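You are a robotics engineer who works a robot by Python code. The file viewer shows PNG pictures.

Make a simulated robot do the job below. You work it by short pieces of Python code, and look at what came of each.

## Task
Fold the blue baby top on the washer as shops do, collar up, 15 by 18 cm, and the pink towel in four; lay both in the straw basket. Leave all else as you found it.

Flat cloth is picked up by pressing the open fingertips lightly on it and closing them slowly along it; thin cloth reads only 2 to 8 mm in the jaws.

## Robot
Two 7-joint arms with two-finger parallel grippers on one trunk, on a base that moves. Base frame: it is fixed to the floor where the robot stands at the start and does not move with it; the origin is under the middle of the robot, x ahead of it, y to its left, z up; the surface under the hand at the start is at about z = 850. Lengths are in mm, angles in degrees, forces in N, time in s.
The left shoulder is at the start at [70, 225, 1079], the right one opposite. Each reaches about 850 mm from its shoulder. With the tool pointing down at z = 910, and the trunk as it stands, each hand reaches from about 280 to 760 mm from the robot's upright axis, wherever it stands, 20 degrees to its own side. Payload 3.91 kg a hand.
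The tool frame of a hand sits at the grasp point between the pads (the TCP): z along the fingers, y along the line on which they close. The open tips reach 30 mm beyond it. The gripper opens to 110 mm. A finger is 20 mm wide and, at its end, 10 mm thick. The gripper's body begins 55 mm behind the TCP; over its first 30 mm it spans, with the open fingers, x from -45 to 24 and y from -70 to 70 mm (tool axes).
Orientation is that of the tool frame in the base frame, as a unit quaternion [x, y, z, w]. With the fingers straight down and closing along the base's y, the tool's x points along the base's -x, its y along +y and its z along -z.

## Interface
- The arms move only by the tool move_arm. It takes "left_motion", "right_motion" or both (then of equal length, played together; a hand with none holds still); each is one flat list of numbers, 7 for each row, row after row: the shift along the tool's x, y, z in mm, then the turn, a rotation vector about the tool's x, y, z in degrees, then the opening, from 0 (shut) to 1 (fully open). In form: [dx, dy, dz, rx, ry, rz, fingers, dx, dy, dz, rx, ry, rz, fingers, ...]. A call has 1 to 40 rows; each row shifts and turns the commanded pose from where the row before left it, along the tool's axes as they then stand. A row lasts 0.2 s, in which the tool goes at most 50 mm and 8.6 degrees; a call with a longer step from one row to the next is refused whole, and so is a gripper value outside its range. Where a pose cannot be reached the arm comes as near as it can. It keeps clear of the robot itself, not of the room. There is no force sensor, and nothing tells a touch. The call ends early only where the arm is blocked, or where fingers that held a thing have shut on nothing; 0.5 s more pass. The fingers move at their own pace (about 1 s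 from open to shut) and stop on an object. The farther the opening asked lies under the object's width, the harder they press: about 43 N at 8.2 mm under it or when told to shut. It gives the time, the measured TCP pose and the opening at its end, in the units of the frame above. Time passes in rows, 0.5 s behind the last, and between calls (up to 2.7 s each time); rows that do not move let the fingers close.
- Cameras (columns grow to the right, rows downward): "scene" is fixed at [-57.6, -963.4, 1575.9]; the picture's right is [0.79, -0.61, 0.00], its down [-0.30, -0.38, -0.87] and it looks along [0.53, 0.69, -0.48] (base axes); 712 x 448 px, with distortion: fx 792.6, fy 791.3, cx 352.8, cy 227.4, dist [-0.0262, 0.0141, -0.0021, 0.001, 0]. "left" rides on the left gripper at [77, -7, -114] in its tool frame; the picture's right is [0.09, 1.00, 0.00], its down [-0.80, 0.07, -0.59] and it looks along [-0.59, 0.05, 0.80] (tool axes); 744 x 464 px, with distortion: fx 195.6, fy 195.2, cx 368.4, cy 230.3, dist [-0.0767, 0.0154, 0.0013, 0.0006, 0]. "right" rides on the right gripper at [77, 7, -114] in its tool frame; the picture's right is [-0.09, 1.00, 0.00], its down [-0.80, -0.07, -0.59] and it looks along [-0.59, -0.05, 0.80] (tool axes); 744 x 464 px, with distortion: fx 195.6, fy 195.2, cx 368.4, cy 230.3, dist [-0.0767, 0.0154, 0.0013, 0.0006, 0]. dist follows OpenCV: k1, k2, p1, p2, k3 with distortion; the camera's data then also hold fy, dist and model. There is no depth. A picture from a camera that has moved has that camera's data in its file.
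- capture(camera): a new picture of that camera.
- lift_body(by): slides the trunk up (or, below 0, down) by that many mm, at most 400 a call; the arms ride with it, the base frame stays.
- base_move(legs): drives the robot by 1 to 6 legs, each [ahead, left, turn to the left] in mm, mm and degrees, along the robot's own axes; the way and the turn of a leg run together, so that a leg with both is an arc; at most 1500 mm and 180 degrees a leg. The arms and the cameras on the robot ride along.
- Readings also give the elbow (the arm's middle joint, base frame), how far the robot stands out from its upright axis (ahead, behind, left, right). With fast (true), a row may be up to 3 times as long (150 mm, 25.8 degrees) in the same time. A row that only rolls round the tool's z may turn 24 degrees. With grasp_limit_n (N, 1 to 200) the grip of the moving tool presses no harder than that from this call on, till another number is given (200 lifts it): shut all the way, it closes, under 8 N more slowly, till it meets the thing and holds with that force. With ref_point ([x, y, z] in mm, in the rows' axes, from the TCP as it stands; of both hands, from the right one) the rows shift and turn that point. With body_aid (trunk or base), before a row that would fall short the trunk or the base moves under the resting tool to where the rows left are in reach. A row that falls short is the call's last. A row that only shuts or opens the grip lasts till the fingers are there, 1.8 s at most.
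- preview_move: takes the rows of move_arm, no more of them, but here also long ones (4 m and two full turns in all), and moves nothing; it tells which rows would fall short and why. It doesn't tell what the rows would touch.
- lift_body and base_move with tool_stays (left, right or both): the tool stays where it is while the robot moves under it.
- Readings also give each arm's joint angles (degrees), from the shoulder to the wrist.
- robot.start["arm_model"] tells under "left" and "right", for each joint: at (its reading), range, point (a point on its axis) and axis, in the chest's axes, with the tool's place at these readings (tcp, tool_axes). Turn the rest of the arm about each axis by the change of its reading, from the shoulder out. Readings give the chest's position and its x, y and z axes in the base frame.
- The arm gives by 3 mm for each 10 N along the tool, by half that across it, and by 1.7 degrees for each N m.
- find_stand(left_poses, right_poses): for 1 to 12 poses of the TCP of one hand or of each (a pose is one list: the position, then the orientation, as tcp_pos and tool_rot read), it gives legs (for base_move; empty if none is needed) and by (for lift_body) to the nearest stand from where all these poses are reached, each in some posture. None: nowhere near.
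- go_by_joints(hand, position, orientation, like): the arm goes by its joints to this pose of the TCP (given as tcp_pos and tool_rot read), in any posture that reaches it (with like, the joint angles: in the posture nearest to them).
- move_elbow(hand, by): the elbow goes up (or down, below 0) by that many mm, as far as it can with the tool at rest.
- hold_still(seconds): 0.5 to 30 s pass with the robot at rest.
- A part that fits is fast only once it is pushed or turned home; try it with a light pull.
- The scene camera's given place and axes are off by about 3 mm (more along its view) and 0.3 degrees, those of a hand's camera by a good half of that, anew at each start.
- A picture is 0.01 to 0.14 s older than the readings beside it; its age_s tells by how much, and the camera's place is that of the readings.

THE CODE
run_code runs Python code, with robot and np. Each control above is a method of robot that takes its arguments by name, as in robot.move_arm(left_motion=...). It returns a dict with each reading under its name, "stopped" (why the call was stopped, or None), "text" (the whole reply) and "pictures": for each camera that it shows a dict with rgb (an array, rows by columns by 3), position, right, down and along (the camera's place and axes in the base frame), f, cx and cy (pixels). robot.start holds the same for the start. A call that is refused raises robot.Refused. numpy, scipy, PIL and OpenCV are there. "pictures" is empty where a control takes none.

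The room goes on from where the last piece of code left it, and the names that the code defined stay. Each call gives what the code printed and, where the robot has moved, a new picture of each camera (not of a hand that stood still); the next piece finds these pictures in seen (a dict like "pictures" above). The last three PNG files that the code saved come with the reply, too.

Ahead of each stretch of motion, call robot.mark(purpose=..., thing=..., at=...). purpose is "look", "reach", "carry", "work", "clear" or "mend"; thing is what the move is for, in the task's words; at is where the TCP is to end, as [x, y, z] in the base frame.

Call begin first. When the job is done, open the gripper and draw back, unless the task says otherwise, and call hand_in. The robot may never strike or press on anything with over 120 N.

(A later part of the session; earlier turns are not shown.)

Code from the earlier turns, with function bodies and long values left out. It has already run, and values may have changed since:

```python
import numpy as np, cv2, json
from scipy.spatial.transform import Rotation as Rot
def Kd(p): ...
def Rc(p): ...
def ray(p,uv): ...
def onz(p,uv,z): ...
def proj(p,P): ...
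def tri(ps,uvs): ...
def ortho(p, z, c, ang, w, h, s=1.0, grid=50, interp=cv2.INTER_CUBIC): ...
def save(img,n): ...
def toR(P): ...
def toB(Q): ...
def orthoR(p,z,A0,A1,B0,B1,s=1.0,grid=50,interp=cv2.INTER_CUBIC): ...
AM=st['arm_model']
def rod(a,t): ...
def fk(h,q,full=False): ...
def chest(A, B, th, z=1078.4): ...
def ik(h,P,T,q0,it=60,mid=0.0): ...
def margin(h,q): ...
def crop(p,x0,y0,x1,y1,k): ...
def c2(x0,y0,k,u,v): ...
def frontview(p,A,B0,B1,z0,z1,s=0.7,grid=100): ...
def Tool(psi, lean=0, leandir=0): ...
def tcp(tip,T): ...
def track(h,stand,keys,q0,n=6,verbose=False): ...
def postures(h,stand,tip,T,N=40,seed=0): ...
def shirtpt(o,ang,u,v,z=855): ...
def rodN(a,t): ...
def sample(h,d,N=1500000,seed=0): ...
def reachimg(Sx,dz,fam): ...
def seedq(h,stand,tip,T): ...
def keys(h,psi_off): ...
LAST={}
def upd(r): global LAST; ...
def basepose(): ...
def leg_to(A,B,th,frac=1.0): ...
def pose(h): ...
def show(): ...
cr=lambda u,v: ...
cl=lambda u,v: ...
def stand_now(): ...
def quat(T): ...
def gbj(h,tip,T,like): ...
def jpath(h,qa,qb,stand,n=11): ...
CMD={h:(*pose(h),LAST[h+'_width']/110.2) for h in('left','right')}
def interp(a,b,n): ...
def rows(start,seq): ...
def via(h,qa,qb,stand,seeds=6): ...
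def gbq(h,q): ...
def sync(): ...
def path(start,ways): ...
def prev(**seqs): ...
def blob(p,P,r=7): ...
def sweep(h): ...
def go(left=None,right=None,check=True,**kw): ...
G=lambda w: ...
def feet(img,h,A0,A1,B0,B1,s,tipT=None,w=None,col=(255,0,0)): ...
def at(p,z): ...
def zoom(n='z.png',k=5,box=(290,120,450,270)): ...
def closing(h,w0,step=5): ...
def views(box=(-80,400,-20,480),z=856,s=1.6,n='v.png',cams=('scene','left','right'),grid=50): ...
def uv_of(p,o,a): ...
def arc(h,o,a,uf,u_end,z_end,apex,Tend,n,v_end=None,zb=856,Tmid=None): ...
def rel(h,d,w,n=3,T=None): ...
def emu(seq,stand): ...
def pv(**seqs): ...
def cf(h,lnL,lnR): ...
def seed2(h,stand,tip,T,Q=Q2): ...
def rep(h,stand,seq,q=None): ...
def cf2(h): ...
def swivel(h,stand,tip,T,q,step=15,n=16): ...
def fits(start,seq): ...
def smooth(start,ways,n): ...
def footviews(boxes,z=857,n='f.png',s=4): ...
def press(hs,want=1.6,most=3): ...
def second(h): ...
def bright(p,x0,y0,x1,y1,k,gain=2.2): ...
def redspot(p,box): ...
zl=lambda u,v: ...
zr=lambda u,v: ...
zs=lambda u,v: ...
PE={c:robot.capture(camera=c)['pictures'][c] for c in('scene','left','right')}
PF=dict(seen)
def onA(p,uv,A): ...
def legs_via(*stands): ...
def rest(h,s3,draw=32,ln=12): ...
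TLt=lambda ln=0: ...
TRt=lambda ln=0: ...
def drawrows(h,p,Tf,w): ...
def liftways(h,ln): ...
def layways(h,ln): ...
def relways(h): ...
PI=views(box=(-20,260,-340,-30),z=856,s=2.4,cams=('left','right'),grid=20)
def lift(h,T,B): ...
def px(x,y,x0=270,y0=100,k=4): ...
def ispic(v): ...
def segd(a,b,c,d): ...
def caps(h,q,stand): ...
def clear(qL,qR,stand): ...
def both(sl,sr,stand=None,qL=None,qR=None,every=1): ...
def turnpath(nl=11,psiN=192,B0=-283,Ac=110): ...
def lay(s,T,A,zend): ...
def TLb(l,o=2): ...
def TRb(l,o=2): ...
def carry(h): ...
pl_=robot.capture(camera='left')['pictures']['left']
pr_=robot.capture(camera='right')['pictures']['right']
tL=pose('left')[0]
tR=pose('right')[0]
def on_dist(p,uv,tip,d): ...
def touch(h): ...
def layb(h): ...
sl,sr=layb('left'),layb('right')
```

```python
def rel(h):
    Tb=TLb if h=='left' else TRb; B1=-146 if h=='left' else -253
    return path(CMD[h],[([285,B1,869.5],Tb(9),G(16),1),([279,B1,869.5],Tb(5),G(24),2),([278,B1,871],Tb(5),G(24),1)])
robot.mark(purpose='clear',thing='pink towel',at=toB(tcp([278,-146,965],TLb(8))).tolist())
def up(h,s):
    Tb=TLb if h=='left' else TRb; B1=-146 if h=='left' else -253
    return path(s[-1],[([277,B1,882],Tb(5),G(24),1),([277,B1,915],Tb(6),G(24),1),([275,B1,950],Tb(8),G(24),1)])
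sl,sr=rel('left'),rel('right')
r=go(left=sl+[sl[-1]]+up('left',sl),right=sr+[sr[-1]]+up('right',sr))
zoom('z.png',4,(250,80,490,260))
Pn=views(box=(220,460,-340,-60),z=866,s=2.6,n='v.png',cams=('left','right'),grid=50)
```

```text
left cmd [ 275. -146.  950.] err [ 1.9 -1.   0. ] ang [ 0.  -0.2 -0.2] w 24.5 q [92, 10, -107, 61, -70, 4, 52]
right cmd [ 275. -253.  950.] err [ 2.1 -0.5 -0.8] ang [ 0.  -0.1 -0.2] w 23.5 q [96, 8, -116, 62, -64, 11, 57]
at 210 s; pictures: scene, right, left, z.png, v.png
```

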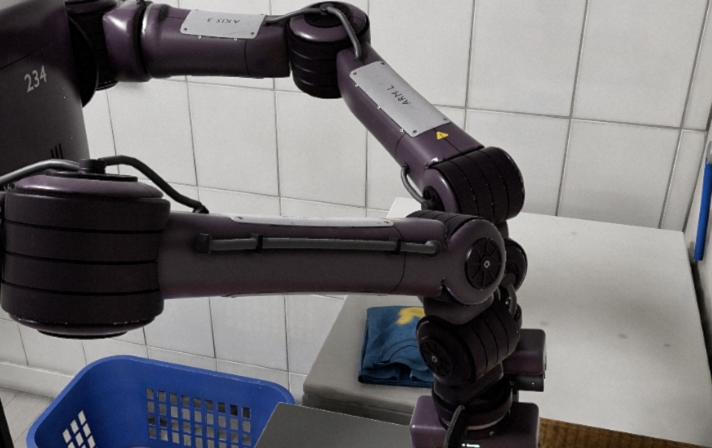

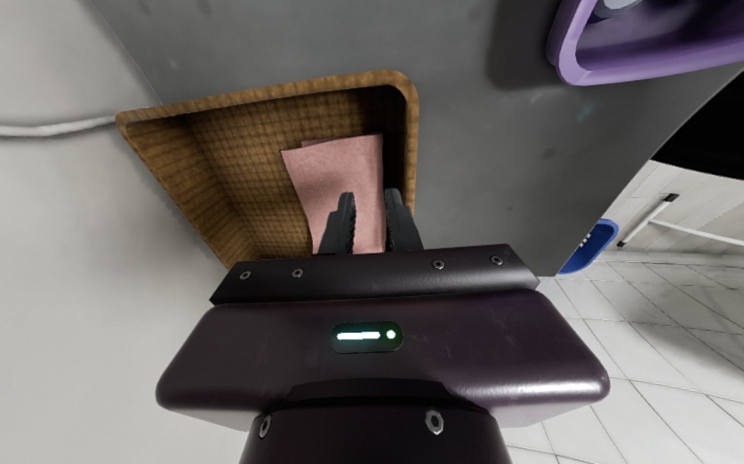

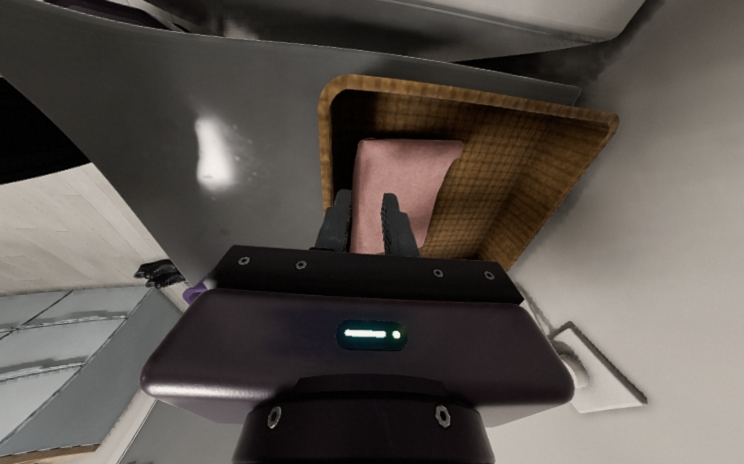

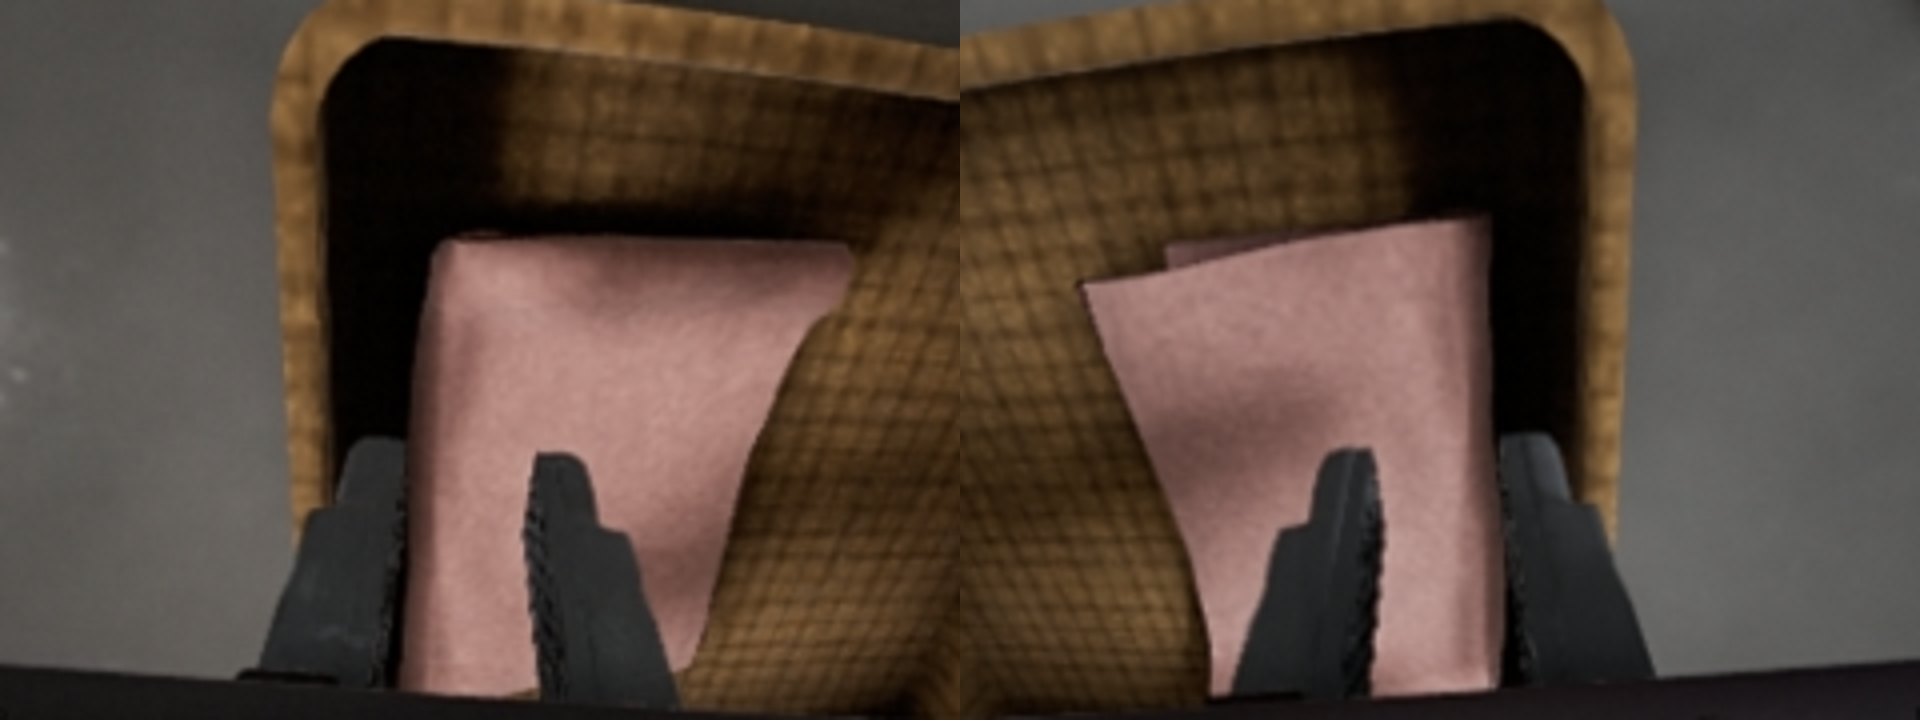

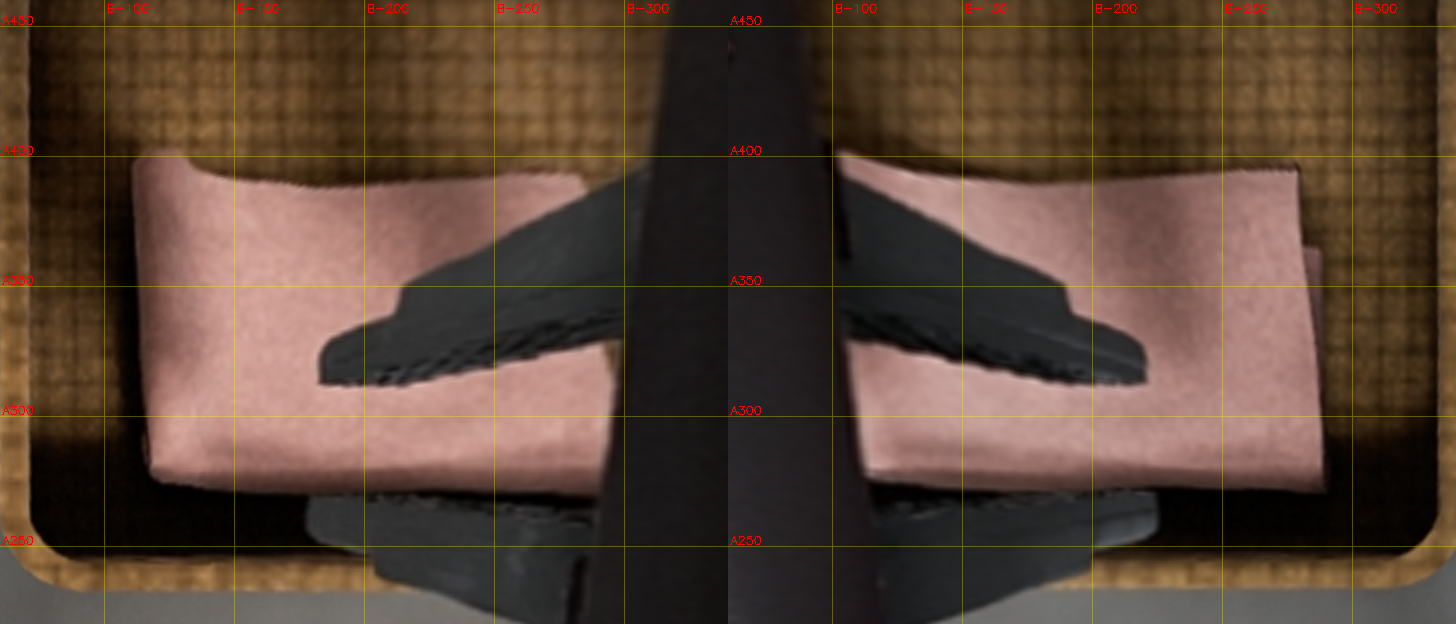

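```python
Ps=robot.capture(camera='scene')['pictures']['scene']
save(np.hstack([orthoR(PE['left'],868,10,260,-20,250,2.6,50),orthoR(PE['right'],868,10,260,-20,250,2.6,50)]),'a.png')
save(np.hstack([orthoR(PF['left'],868,10,260,-20,250,2.6,50),orthoR(PF['right'],868,10,260,-20,250,2.6,50)]),'b.png')
save(np.hstack([orthoR(PI['left'],0,-1300,-100,-700,600,0.55,200),orthoR(PI['right'],0,-1300,-100,-700,600,0.55,200)]),'c.png')
print({k:v for k,v in LAST.items() if 'stand' in k or 'out' in k})
```

```text
{'stands out': [660.0, 260.0, 340.0, 330.0], "left joints allow a turn about the tool's z of": [160.0, -130.0], "right joints allow a turn about the tool's z of": [130.0, -160.0]}
at 210 s; pictures: a.png, b.png, c.png
```

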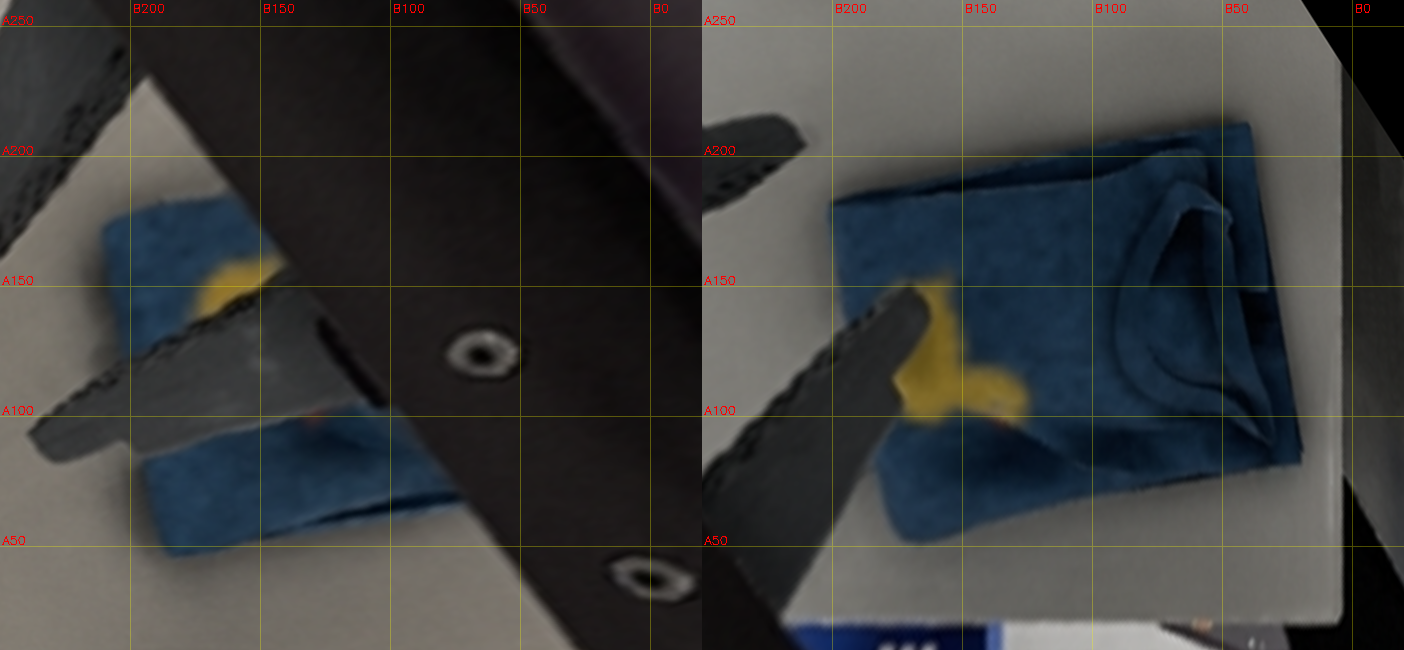

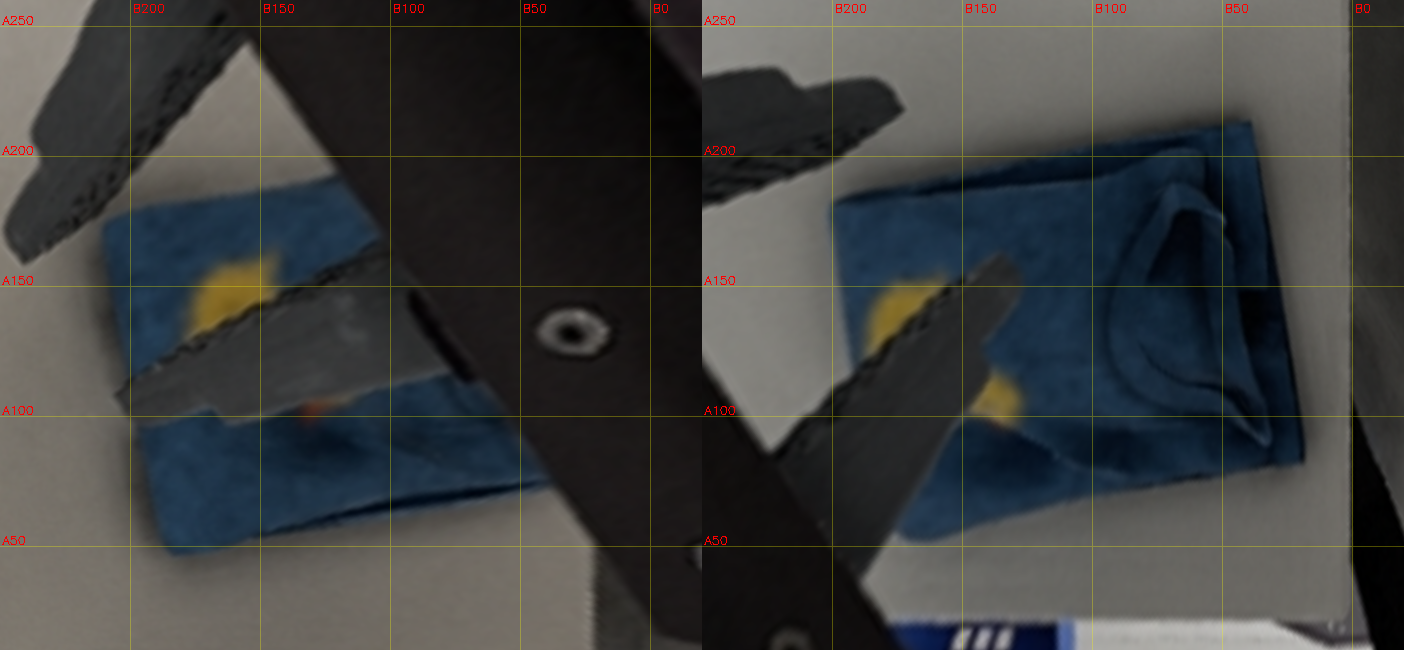

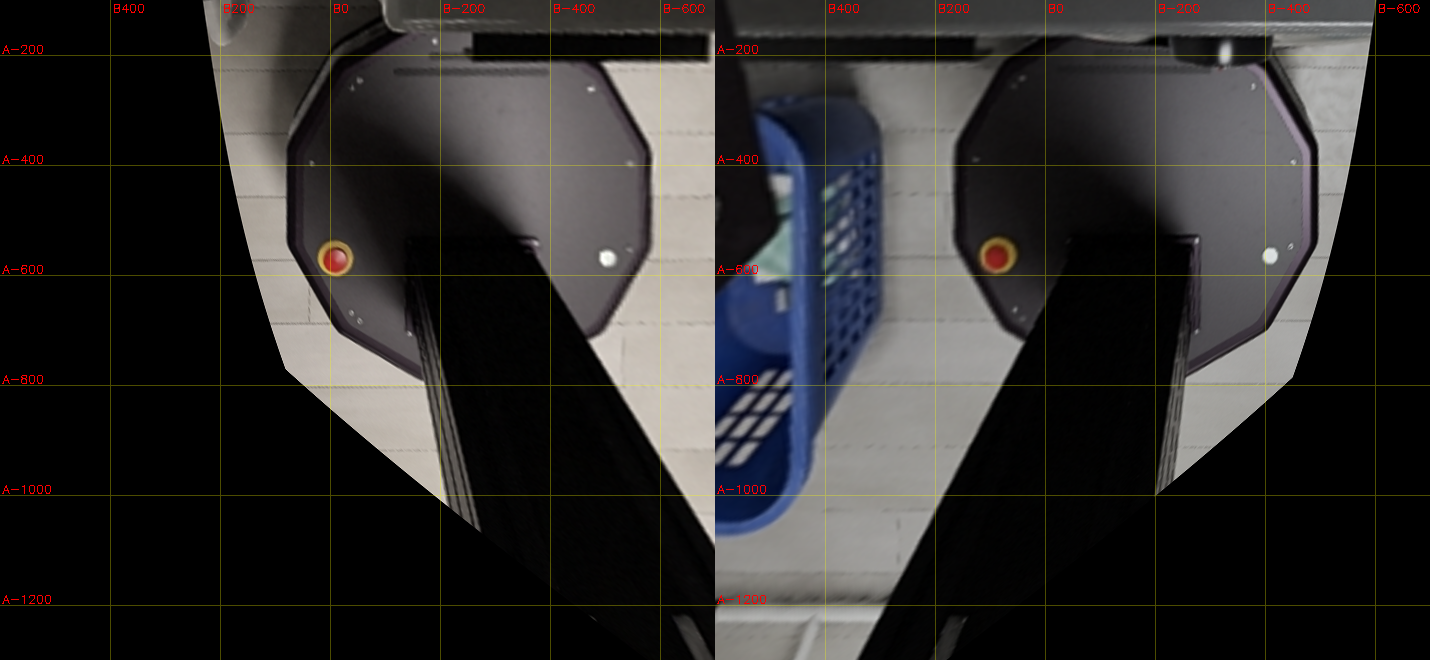

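```python
qL0=np.array(LAST['left_joint angles']); qR0=np.array(LAST['right_joint angles'])
def summ(h,stand,K,q):
    o=track(h,stand,[(np.array(k[0],float),k[1]) for k in K],q,n=5)
    for k,x in zip(K,o): print('   ',h[0],np.round(k[0]).astype(int),x[0].astype(int),x[1],x[2],'elb',x[4].astype(int))
    return o
for stand in [(-470,-60,0,1200),(-500,-60,0,1150),(-470,-65,12,1200)]:
    print(stand)
    rel_=lambda tip,T:emu([(np.array(tip,float),T,0)],stand_now())[0]
    a,b,t,z=stand; Rd=Rot.from_euler('z',t,degrees=True).as_matrix()
    def ride(h): 
        a0,b0,t0=basepose(); return (Rd@(CMD[h][0]-[a0,b0,0])+[a,b,z-1303+100],Rd@CMD[h][1])
    oL=summ('left',stand,[ride('left'),([125,135,900],Tool(175,0,180)),([125,135,857],Tool(175,0,180)),([65,90,857],Tool(75,0,180)),([20,140,930],Tool(90,30,180)),([-70,140,870],Tool(90,65,180)),([-3,140,853],Tool(90,65,180)),([60,140,1050],Tool(90,35,180))],qL0)
    oR=summ('right',stand,[ride('right'),([20,-60,950],Tool(270,30,180)),([-70,40,870],Tool(270,65,180)),([-3,40,853],Tool(270,65,180)),([60,40,1050],Tool(270,35,180))],qR0)
    print([clear(a[0],b[0],stand) for a,b in zip(oL[-3:],oR[-3:])])
```

```text
(-470, -60, 0, 1200)
    l [148  -5 947] [ 105    8 -112   62  -73   17   55] 0.0 0.0 elb [-112  192 1272]
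    l [125 135 900] [ 102   24 -115   65  -76   18  126] 0.0 0.0 elb [-125  269 1250]
    l [125 135 857] [  95   24 -111   62  -75   13  125] 0.0 0.0 elb [-121  269 1218]
    l [ 65  90 857] [ 100   26 -116   83  -70   12   41] 0.0 0.0 elb [-129  283 1241]
    l [ 20 140 930] [ 101   57 -104  125  -71  -26   65] 0.0 0.0 elb [-225  407 1229]
    l [-70 140 870] [  6  62 -81 136  74 -36 -70] 0.0 0.0 elb [-384  422 1044]
    l [ -3 140 853] [ -4  55 -55 127  50 -39 -61] 0.0 0.0 elb [-405  402 1014]
    l [  60  140 1050] [  23   -1   -4  126   -4 -114  -83] 0.0 0.0 elb [-267  161  932]
    r [ 148 -112  947] [ 106    8 -114   62  -71   19   56] 0.0 0.0 elb [-113 -307 1278]
    r [ 20 -60 950] [ 115   11 -113  110  -69  -12   98] 0.0 0.0 elb [-130 -321 1321]
    r [-70  40 870] [  98  -23 -124  105  -84  -50  135] 23.3 13.0 elb [-135 -151 1229]
    r [ -3  40 853] [  90  -23 -127   91  -84  -56  128] 9.4 4.8 elb [-133 -152 1191]
    r [  60   40 1050] [ 126   -7 -109   89  -71    1   96] 0.0 0.0 elb [-160 -231 1369]
[(17, 'j6', 'j6'), (-10, 'j6', 'j6'), (-33, 'j6', 'j6')]
(-500, -60, 0, 1150)
    l [118  -5 897] [ 105    8 -112   62  -73   17   55] 0.0 0.0 elb [-142  192 1222]
    l [125 135 900] [ 107   16 -121   53  -79   29  121] 0.0 0.0 elb [-149  231 1226]
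    l [125 135 857] [ 101   17 -118   52  -77   23  120] 0.0 0.0 elb [-144  235 1197]
    l [ 65  90 857] [ 107   22 -119   76  -72   21   38] 0.0 0.0 elb [-158  262 1224]
    l [ 20 140 930] [ 111   54 -107  120  -72  -16   65] 0.0 0.0 elb [-251  396 1216]
    l [-70 140 870] [ 28  66 -94 141  75 -48 -68] 0.0 0.0 elb [-367  431 1025]
    l [ -3 140 853] [ 12  62 -63 131  45 -50 -52] 0.0 0.0 elb [-390  422  998]
    l [  60  140 1050] [  32    3   -7  120    6 -115  -88] 11.6 2.1 elb [-255  178  908]
    r [ 118 -112  897] [ 106    8 -114   62  -71   19   56] 0.0 0.0 elb [-143 -307 1228]
    r [ 20 -60 950] [ 121   12 -112  105  -69   -5   92] 0.0 0.0 elb [-174 -326 1297]
    r [-70  40 870] [ 109  -23 -120  107  -84  -41  136] 16.5 9.4 elb [-176 -151 1231]
    r [ -3  40 853] [ 100  -23 -125   93  -84  -49  128] 4.0 2.2 elb [-166 -152 1188]
    r [  60   40 1050] [ 129   -7 -109   80  -72    7   88] 0.0 0.0 elb [-200 -229 1333]
[(8, 'j6', 'j6'), (-12, 'j6', 'j6'), (-24, 'j6', 'j6')]
(-470, -65, 12, 1200)
    l [123 118 947] [ 105    8 -112   62  -73   17   55] 0.0 0.0 elb [-172  255 1272]
    l [125 135 900] [  98   -1 -119   40  -77   27  116] 0.0 0.0 elb [-155  207 1234]
    l [125 135 857] [  92   -2 -116   36  -76   22  114] 0.0 0.0 elb [-153  203 1203]
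    l [ 65  90 857] [  98    6 -116   67  -70   18   35] 0.0 0.0 elb [-163  247 1236]
    l [ 20 140 930] [ 100   40 -104  115  -66  -22   60] 0.0 0.0 elb [-253  393 1240]
    l [-70 140 870] [ 30  56 -98 131  63 -43 -62] 0.0 0.0 elb [-413  422 1041]
    l [ -3 140 853] [ 15  49 -69 121  40 -42 -56] 0.0 0.0 elb [-435  392  998]
    l [  60  140 1050] [  28   -7  -14  116   -6 -110  -82] 0.0 0.0 elb [-289  161  948]
    r [145  13 947] [ 106    8 -114   62  -71   19   56] 0.0 0.0 elb [ -70 -232 1278]
    r [ 20 -60 950] [ 119   23 -117  120  -72  -13  106] 0.0 0.0 elb [ -90 -315 1329]
    r [-70  40 870] [ 107  -23 -129  112  -84  -35  151] 23.7 13.6 elb [-130  -87 1269]
    r [ -3  40 853] [ 100  -23 -136  100  -84  -42  147] 11.0 6.2 elb [-122  -87 1235]
    r [  60   40 1050] [ 130    5 -115  100  -72    2  104] 0.0 0.0 elb [-125 -229 1387]
[(18, 'j6', 'j6'), (-5, 'j6', 'j5'), (-29, 'j6', 'j6')]
at 210 s; pictures: none, as the robot has not moved
```

```python
def Yaw(d): return Rot.from_euler('z',d,degrees=True).as_matrix()
def marg(h,q):
    lo,hi=np.array(AM[h]['range']).T; m=np.minimum(q-lo,hi-q); m[3]=min(hi[3]-q[3],q[3]-25); return m.min()
def trial(stand,lam,Bc,yl,yr,verbose=False):
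    a,b,t,z=stand; Rd=Yaw(t); a0,b0,t0=basepose()
    ride=lambda h:(Rd@(CMD[h][0]-[a0,b0,0])+[a,b,z-1303+100],Rd@CMD[h][1])
    TLs,TRs=Yaw(yl)@Tool(90,lam,180),Yaw(yr)@Tool(270,lam,180)
    KL=[ride('left'),([125,135,900],Tool(175,0,180)),([125,135,857],Tool(175,0,180)),([65,Bc,857],Tool(75,0,180)),([20,Bc+30,930],Tool(90,25,180)),([-60,Bc+48,870],TLs),([-3,Bc+48,853],TLs),([60,Bc+48,1020],Yaw(yl)@Tool(90,40,180))]
    KR=[ride('right'),([20,-60,950],Tool(270,30,180)),([-60,Bc-48,870],TRs),([-3,Bc-48,853],TRs),([60,Bc-48,1020],Yaw(yr)@Tool(270,40,180))]
    f=summ if verbose else (lambda h,s,K,q:track(h,s,[(np.array(k[0],float),k[1]) for k in K],q,n=3))
    oL=f('left',stand,KL,qL0); oR=f('right',stand,KR,qR0)
    mL=min(marg('left',x[0])-3*x[1] for x in oL[1:]); mR=min(marg('right',x[0])-3*x[1] for x in oR[1:])
    cl=min(clear(x[0],y[0],stand)[0] for x,y in zip(oL[-3:],oR[-3:]))
    return mL,mR,cl,max(abs(x[0][4]-y[0][4]) for x,y in zip(oL,oL[1:]))
import itertools,time
t0_=time.time(); res=[]
for A,th,z,lam in itertools.product((-420,-470),(0,12),(1200,1280),(52,60)):
    r_=trial((A,-52,th,z),lam,75,0,22); res.append(((A,th,z,lam),r_)); print((A,th,z,lam),np.round(r_,1))
print(time.time()-t0_)
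```

```text
(-420, 0, 1200, 52) [-1.8  0.  14.  27. ]
(-420, 0, 1200, 60) [  2.  -21.9  18.    8. ]
(-420, 0, 1280, 52) [-31.8  12.   -7.   13. ]
(-420, 0, 1280, 60) [-0.3  6.  24.   9. ]
(-420, 12, 1200, 52) [ 5.  -8.1 12.  48. ]
(-420, 12, 1200, 60) [ -1.2 -41.4 -13.   16. ]
(-420, 12, 1280, 52) [ 10.   -7.8   9.  131. ]
(-420, 12, 1280, 60) [-48.  -39.6 -21.    9. ]
(-470, 0, 1200, 52) [ 3. 15. 21. 92.]
(-470, 0, 1200, 60) [-19.2  15.   19.   17. ]
(-470, 0, 1280, 52) [ 10.   8.  15. 131.]
(-470, 0, 1280, 60) [ 10.   6.  13. 140.]
(-470, 12, 1200, 52) [ 6.   1.7 15.  69. ]
(-470, 12, 1200, 60) [  1.  -9.  10. 102.]
(-470, 12, 1280, 52) [ -2.  10.  19. 107.]
(-470, 12, 1280, 60) [ -2.   3.  19. 128.]
2.962608575820923
at 210 s; pictures: none, as the robot has not moved
```

```python
SW=(-470,-55,0,1213); SB=(-342,-215,0,1213)
def pvemu(KL,KR,stand):
    sl=path(CMD['left'],[(w[0],w[1],0.3) for w in emu([(np.array(k[0],float),k[1],0) for k in KL],stand)])
    sr=path(CMD['right'],[(w[0],w[1],0.3) for w in emu([(np.array(k[0],float),k[1],0) for k in KR],stand)])
    def thin(s,m=36):
        idx=np.unique(np.linspace(0,len(s)-1,m).round().astype(int)); return [s[i] for i in idx]
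    n=min(36,len(sl),len(sr)); 
    return pv(left=thin(sl,n),right=thin(sr,n))
for lam in (55,62):
    TLs,TRs=Yaw(0)@Tool(90,lam,180),Yaw(20)@Tool(270,lam,180)
    KL=[([127,133,900],Tool(189)),([127,133,855],Tool(189)),([61,78,855],Tool(90)),([20,110,930],Tool(90,25,180)),([-60,126,870],TLs),([-3,126,853],TLs),([60,126,1020],Tool(90,40,180))]
    KR=[([100,-100,950],Tool(270,15,180)),([20,-60,950],Tool(270,30,180)),([-60,10,870],TRs),([-3,30,853],TRs),([60,30,1020],Yaw(20)@Tool(270,40,180))]
    print(lam,pvemu(KL,KR,SW))
KL=[([400,-167,1060],Tool(90,45,180)),([500,-167,990],Tool(90,55,180)),([450,-167,925],Tool(90,47,180)),([392,-167,875],Tool(90,38,180))]
KR=[([k[0][0],-263,k[0][2]],Yaw(6)@Tool(270,l,180)) for k,l in zip(KL,(45,55,47,38))]
print(pvemu(KL,KR,SB))
summ('left',SB,KL,qL0);
```

```text
55 every row is in reach
62 left hand would fall short: row 15, 16, 17, 18 (row 15: joint 3 at its end (1 is at the shoulder); short by 33.0 mm and 10.0 degrees; another posture of the arm reaches the last pose; with body_aid the robot looks for a place from which the rows are in reach)
right hand would fall short: row 11 (row 11: the arm would meet the robot's body; short by 7.0 mm and 2.0 degrees; the last pose is in reach with the trunk moved by 50.0 mm; with body_aid the robot looks for a place from which the rows are in reach)
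every row is in reach
    l [ 400 -167 1060] [103  13 -99  65 -61 -22  49] 0.0 0.0 elb [  15   60 1275]
    l [ 500 -167  990] [ 81   4 -81  37 -32 -34   9] 0.0 0.0 elb [  22   12 1170]
    l [ 450 -167  925] [ 71   9 -69  48 -36 -43   3] 0.0 0.0 elb [  10   37 1121]
    l [ 392 -167  875] [ 63  11 -61  56 -45 -51   5] 0.0 0.0 elb [  -6   50 1086]
at 210 s; pictures: scene
```

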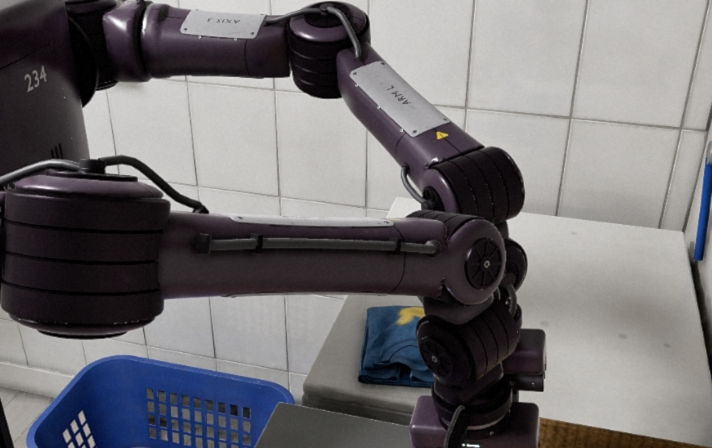

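```python
def centre(P,w,lam): 
    l=np.radians(lam); return np.array(P,float)+w/2*np.array([np.cos(l),0,np.sin(l)])
for SWx in [(-500,-55,0,1213),(-520,-55,0,1193),(-500,-55,6,1213)]:
  for lam,yl,yr in ((58,0,18),(64,0,18),(64,-12,18)):
    TLs,TRs=Yaw(yl)@Tool(90,lam,180),Yaw(yr)@Tool(270,lam,180)
    KL=[([127,133,900],Tool(189)),([127,133,855],Tool(189)),([61,78,855],Tool(90)),([20,110,930],Tool(90,25,180)),([-50,126,875],TLs),([8,126,853],TLs),([60,126,1020],Yaw(yl)@Tool(90,40,180))]
    KR=[([100,-100,950],Tool(270,15,180)),([20,-60,950],Tool(270,30,180)),([-50,10,875],TRs),([8,30,853],TRs),([60,30,1020],Yaw(yr)@Tool(270,40,180))]
    print(SWx,lam,yl,yr,pvemu(KL,KR,SWx)[:260])
```

```text
(-500, -55, 0, 1213) 58 0 18 every row is in reach
(-500, -55, 0, 1213) 64 0 18 left hand would fall short: row 15 (row 15: joint 3 at its end (1 is at the shoulder); short by 29.0 mm and 10.0 degrees; another posture of the arm reaches the last pose; with body_aid the robot looks for a place from which the rows are in reach)
(-500, -55, 0, 1213) 64 -12 18 every row is in reach
(-520, -55, 0, 1193) 58 0 18 every row is in reach
(-520, -55, 0, 1193) 64 0 18 left hand would fall short: row 15 (row 15: joint 3 at its end (1 is at the shoulder); short by 21.0 mm and 7.0 degrees; another posture of the arm reaches the last pose; with body_aid the robot looks for a place from which the rows are in reach)
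(-520, -55, 0, 1193) 64 -12 18 every row is in reach
(-500, -55, 6, 1213) 58 0 18 every row is in reach
(-500, -55, 6, 1213) 64 0 18 left hand would fall short: row 15 (row 15: joint 3 at its end (1 is at the shoulder); short by 21.0 mm and 7.0 degrees; another posture of the arm reaches the last pose; with body_aid the robot looks for a place from which the rows are in reach)
(-500, -55, 6, 1213) 64 -12 18 every row is in reach
at 210 s; pictures: scene
```

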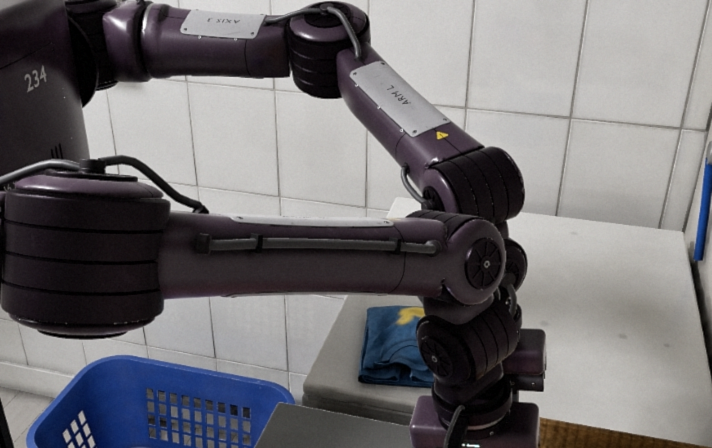

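```python
robot.mark(purpose='reach',thing='blue baby top',at=toB([127,133,885]).tolist())
r=upd(robot.lift_body(by=-90,tool_stays='both')); print(r['stopped']); sync(); show()
assert min(CMD['left'][0][2],CMD['right'][0][2])>942
r=upd(robot.base_move(legs=legs_via((-497,-57,0)))); print(r['stopped']); sync(); show()
```

```text
None
t 212.5 stopped None base [-342.6 -201.5   -0.1] chest z 1213.0
  left tip [ 277.  -147.2  951.8] psi 89.5 z [ 0.14 -0.04 -0.99] w 24.5 q [101.1, 11.0, -103.9, 63.1, -77.5, 9.6, 52.7] elbow [  21.   62. 1266.]
  right tip [ 276.5 -254.2  950.2] psi 270.1 z [ 0.14  0.04 -0.99] w 23.5 q [106.0, 9.4, -113.3, 65.4, -71.0, 16.9, 57.6] elbow [  17. -458. 1288.]
None
t 214.7 stopped None base [-495.   -56.6    0. ] chest z 1213.1
  left tip [122.   -1.8 950.6] psi 89.8 z [ 0.14 -0.04 -0.99] w 24.5 q [101.0, 11.1, -104.0, 63.0, -77.3, 9.5, 52.6] elbow [-134.  206. 1265.]
  right tip [ 121.7 -109.2  949.6] psi 270.2 z [ 0.14  0.03 -0.99] w 23.5 q [105.9, 9.3, -113.4, 65.4, -70.9, 16.9, 57.6] elbow [-137. -314. 1287.]
at 215 s; pictures: scene, right, left
```

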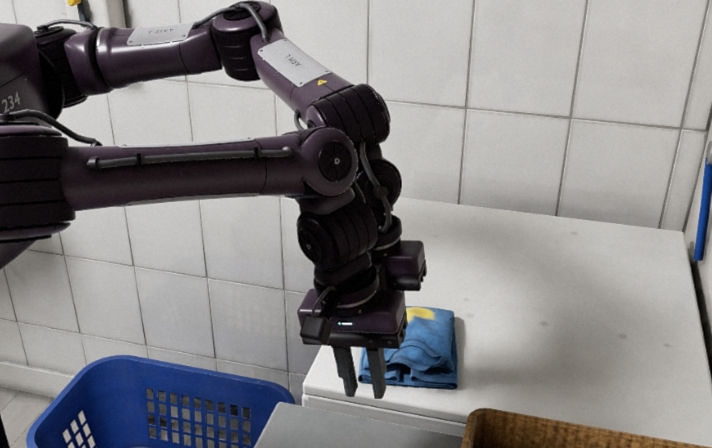

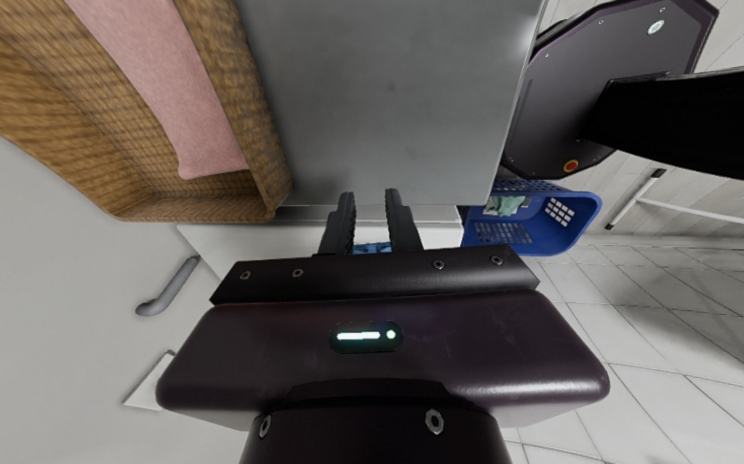

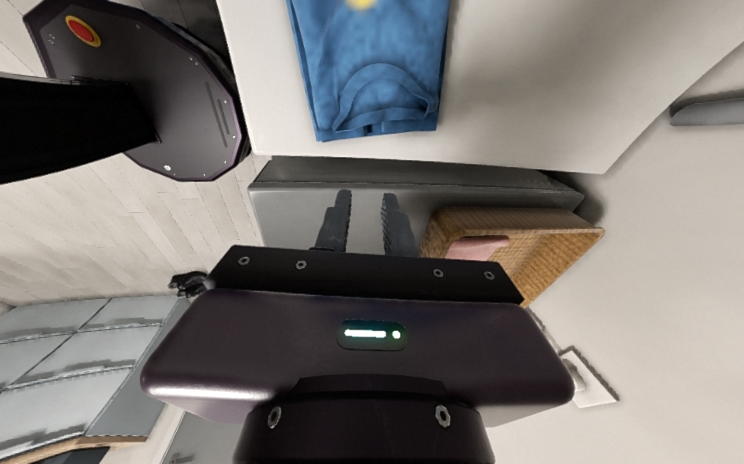

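```python
PJ={c:robot.capture(camera=c)['pictures'][c] for c in('left','right','scene')}
save(np.hstack([orthoR(PJ['left'],850,-40,260,-60,220,2.6,50),orthoR(PJ['left'],866,-40,260,-60,220,2.6,50)]),'v.png')
save(crop(PJ['left'],270,0,470,160,6),'z.png')
print(toR(PJ['left']['position']))
for uv in [(250,154),(230,70),(219,5),(605,174),(400,164)]: print(uv,toR(onz(PJ['left'],[uv],850)[0]).round(1))
```

```text
[  94.76252211   80.91022434 1090.4       ]
(250, 154) [ -2.6   3.1 850. ]
(230, 70) [ -2.1  82.1 850. ]
(219, 5) [  2.4 124.2 850. ]
(605, 174) [549.8   2.9 850. ]
(400, 164) [178.1  -3.9 850. ]
at 215 s; pictures: v.png, z.png
```

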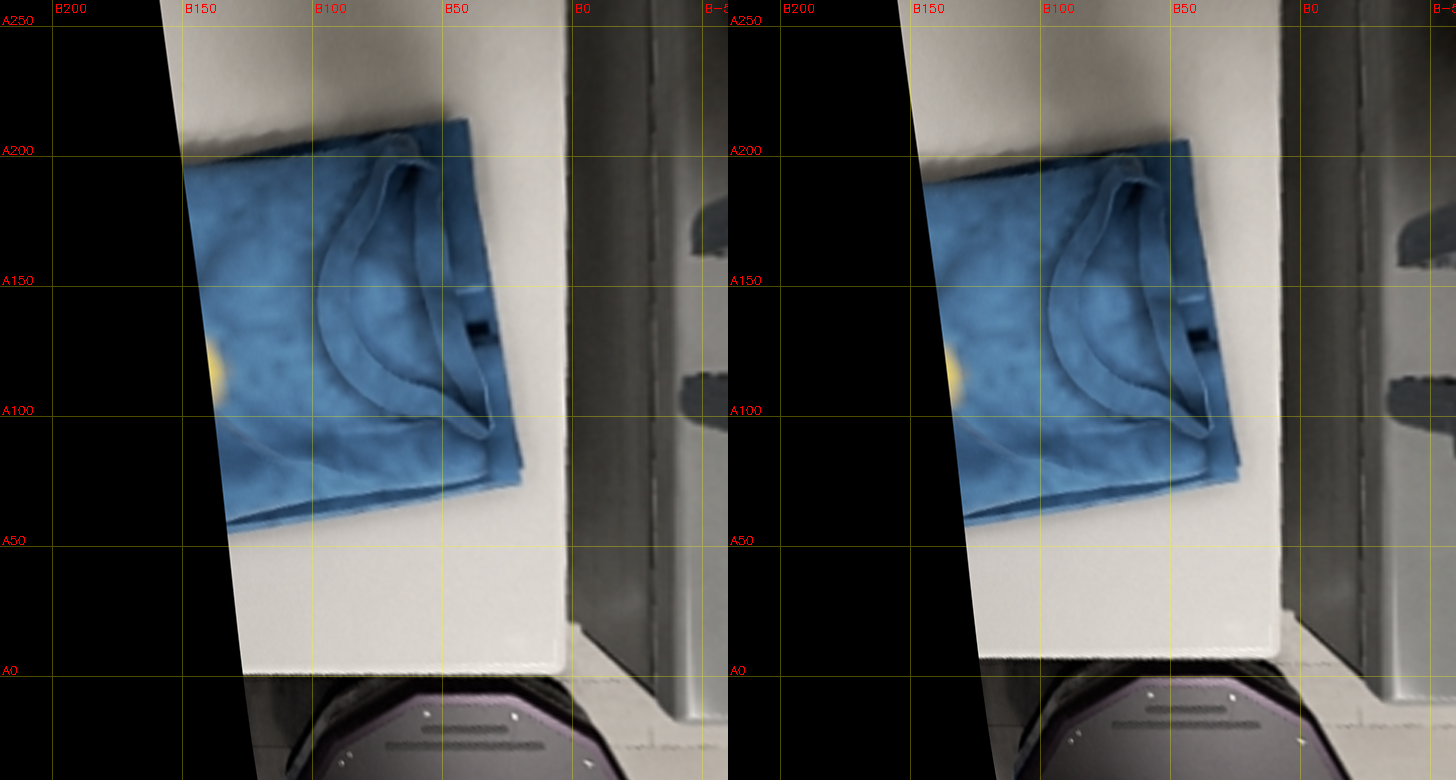

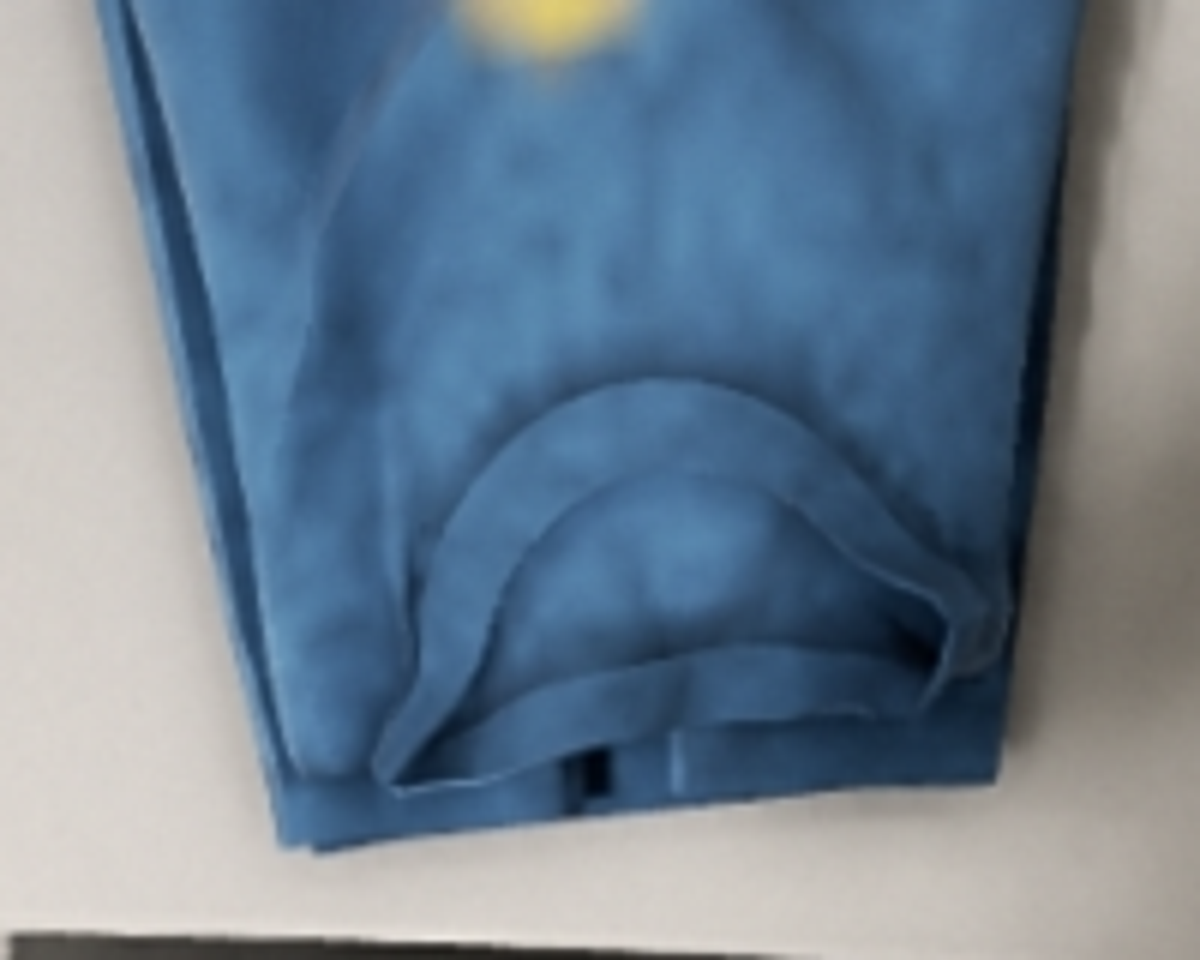

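```python
c0=np.array([127.,137.,854.5]); TP0=Tool(189)
sl=smooth(CMD['left'],[([122,45,945],Tool(106,7,170),G(34)),([125,110,920],Tool(160,2,180),G(50)),(at(c0,890),Tool(186),G(56)),(at(c0,868),TP0,G(56))],14)
sl+=path(sl[-1],[(c0,TP0,G(56),2)])
both(sl,[CMD['right']]*len(sl),every=3)
robot.mark(purpose='reach',thing='blue baby top',at=toB(tcp(c0,TP0)).tolist())
r=go(left=sl)
zoom('z.png',4,(250,80,490,260))
Ps=robot.capture(camera='scene')['pictures']['scene']; save(crop(Ps,300,250,520,430,5),'s.png')
```

```text
0 [122  11 949] [ 122 -109  950] [ 104   10 -112   63  -73   16   58] 0.0 [ 105    8 -114   63  -71   18   56] 0.0 (-15, 'j5', 'j5')
3 [122  51 944] [ 122 -109  950] [ 105   14 -115   65  -72   18   71] 0.0 [ 105    8 -114   63  -71   18   56] 0.0 (18, 'j5', 'j5')
6 [123  81 935] [ 122 -109  950] [ 104   16 -116   63  -73   19   90] 0.0 [ 105    8 -114   63  -71   18   56] 0.0 (44, 'j5', 'j5')
9 [125 107 922] [ 122 -109  950] [ 102   17 -116   58  -75   20  109] 0.0 [ 105    8 -114   63  -71   18   56] 0.0 (73, 'j5', 'j5')
12 [127 134 901] [ 122 -109  950] [  98   18 -114   53  -77   18  125] 0.0 [ 105    8 -114   63  -71   18   56] 0.0 (102, 'j5', 'j5')
15 [127 137 868] [ 122 -109  950] [  92   17 -109   48  -77   14  131] 0.0 [ 105    8 -114   63  -71   18   56] 0.0 (104, 'j5', 'j6')
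17 [127 137 854] [ 122 -109  950] [  90   17 -108   47  -77   12  130] 0.0 [ 105    8 -114   63  -71   18   56] 0.0 (108, 'j5', 'j6')
left cmd [127.  137.  854.5] err [1.2 0.2 5.5] ang [ 0.  -0.5 -0.1] w 55.4 q [94, 18, -114, 53, -73, 16, 135]
at 220 s; pictures: scene, left, z.png, s.png
```

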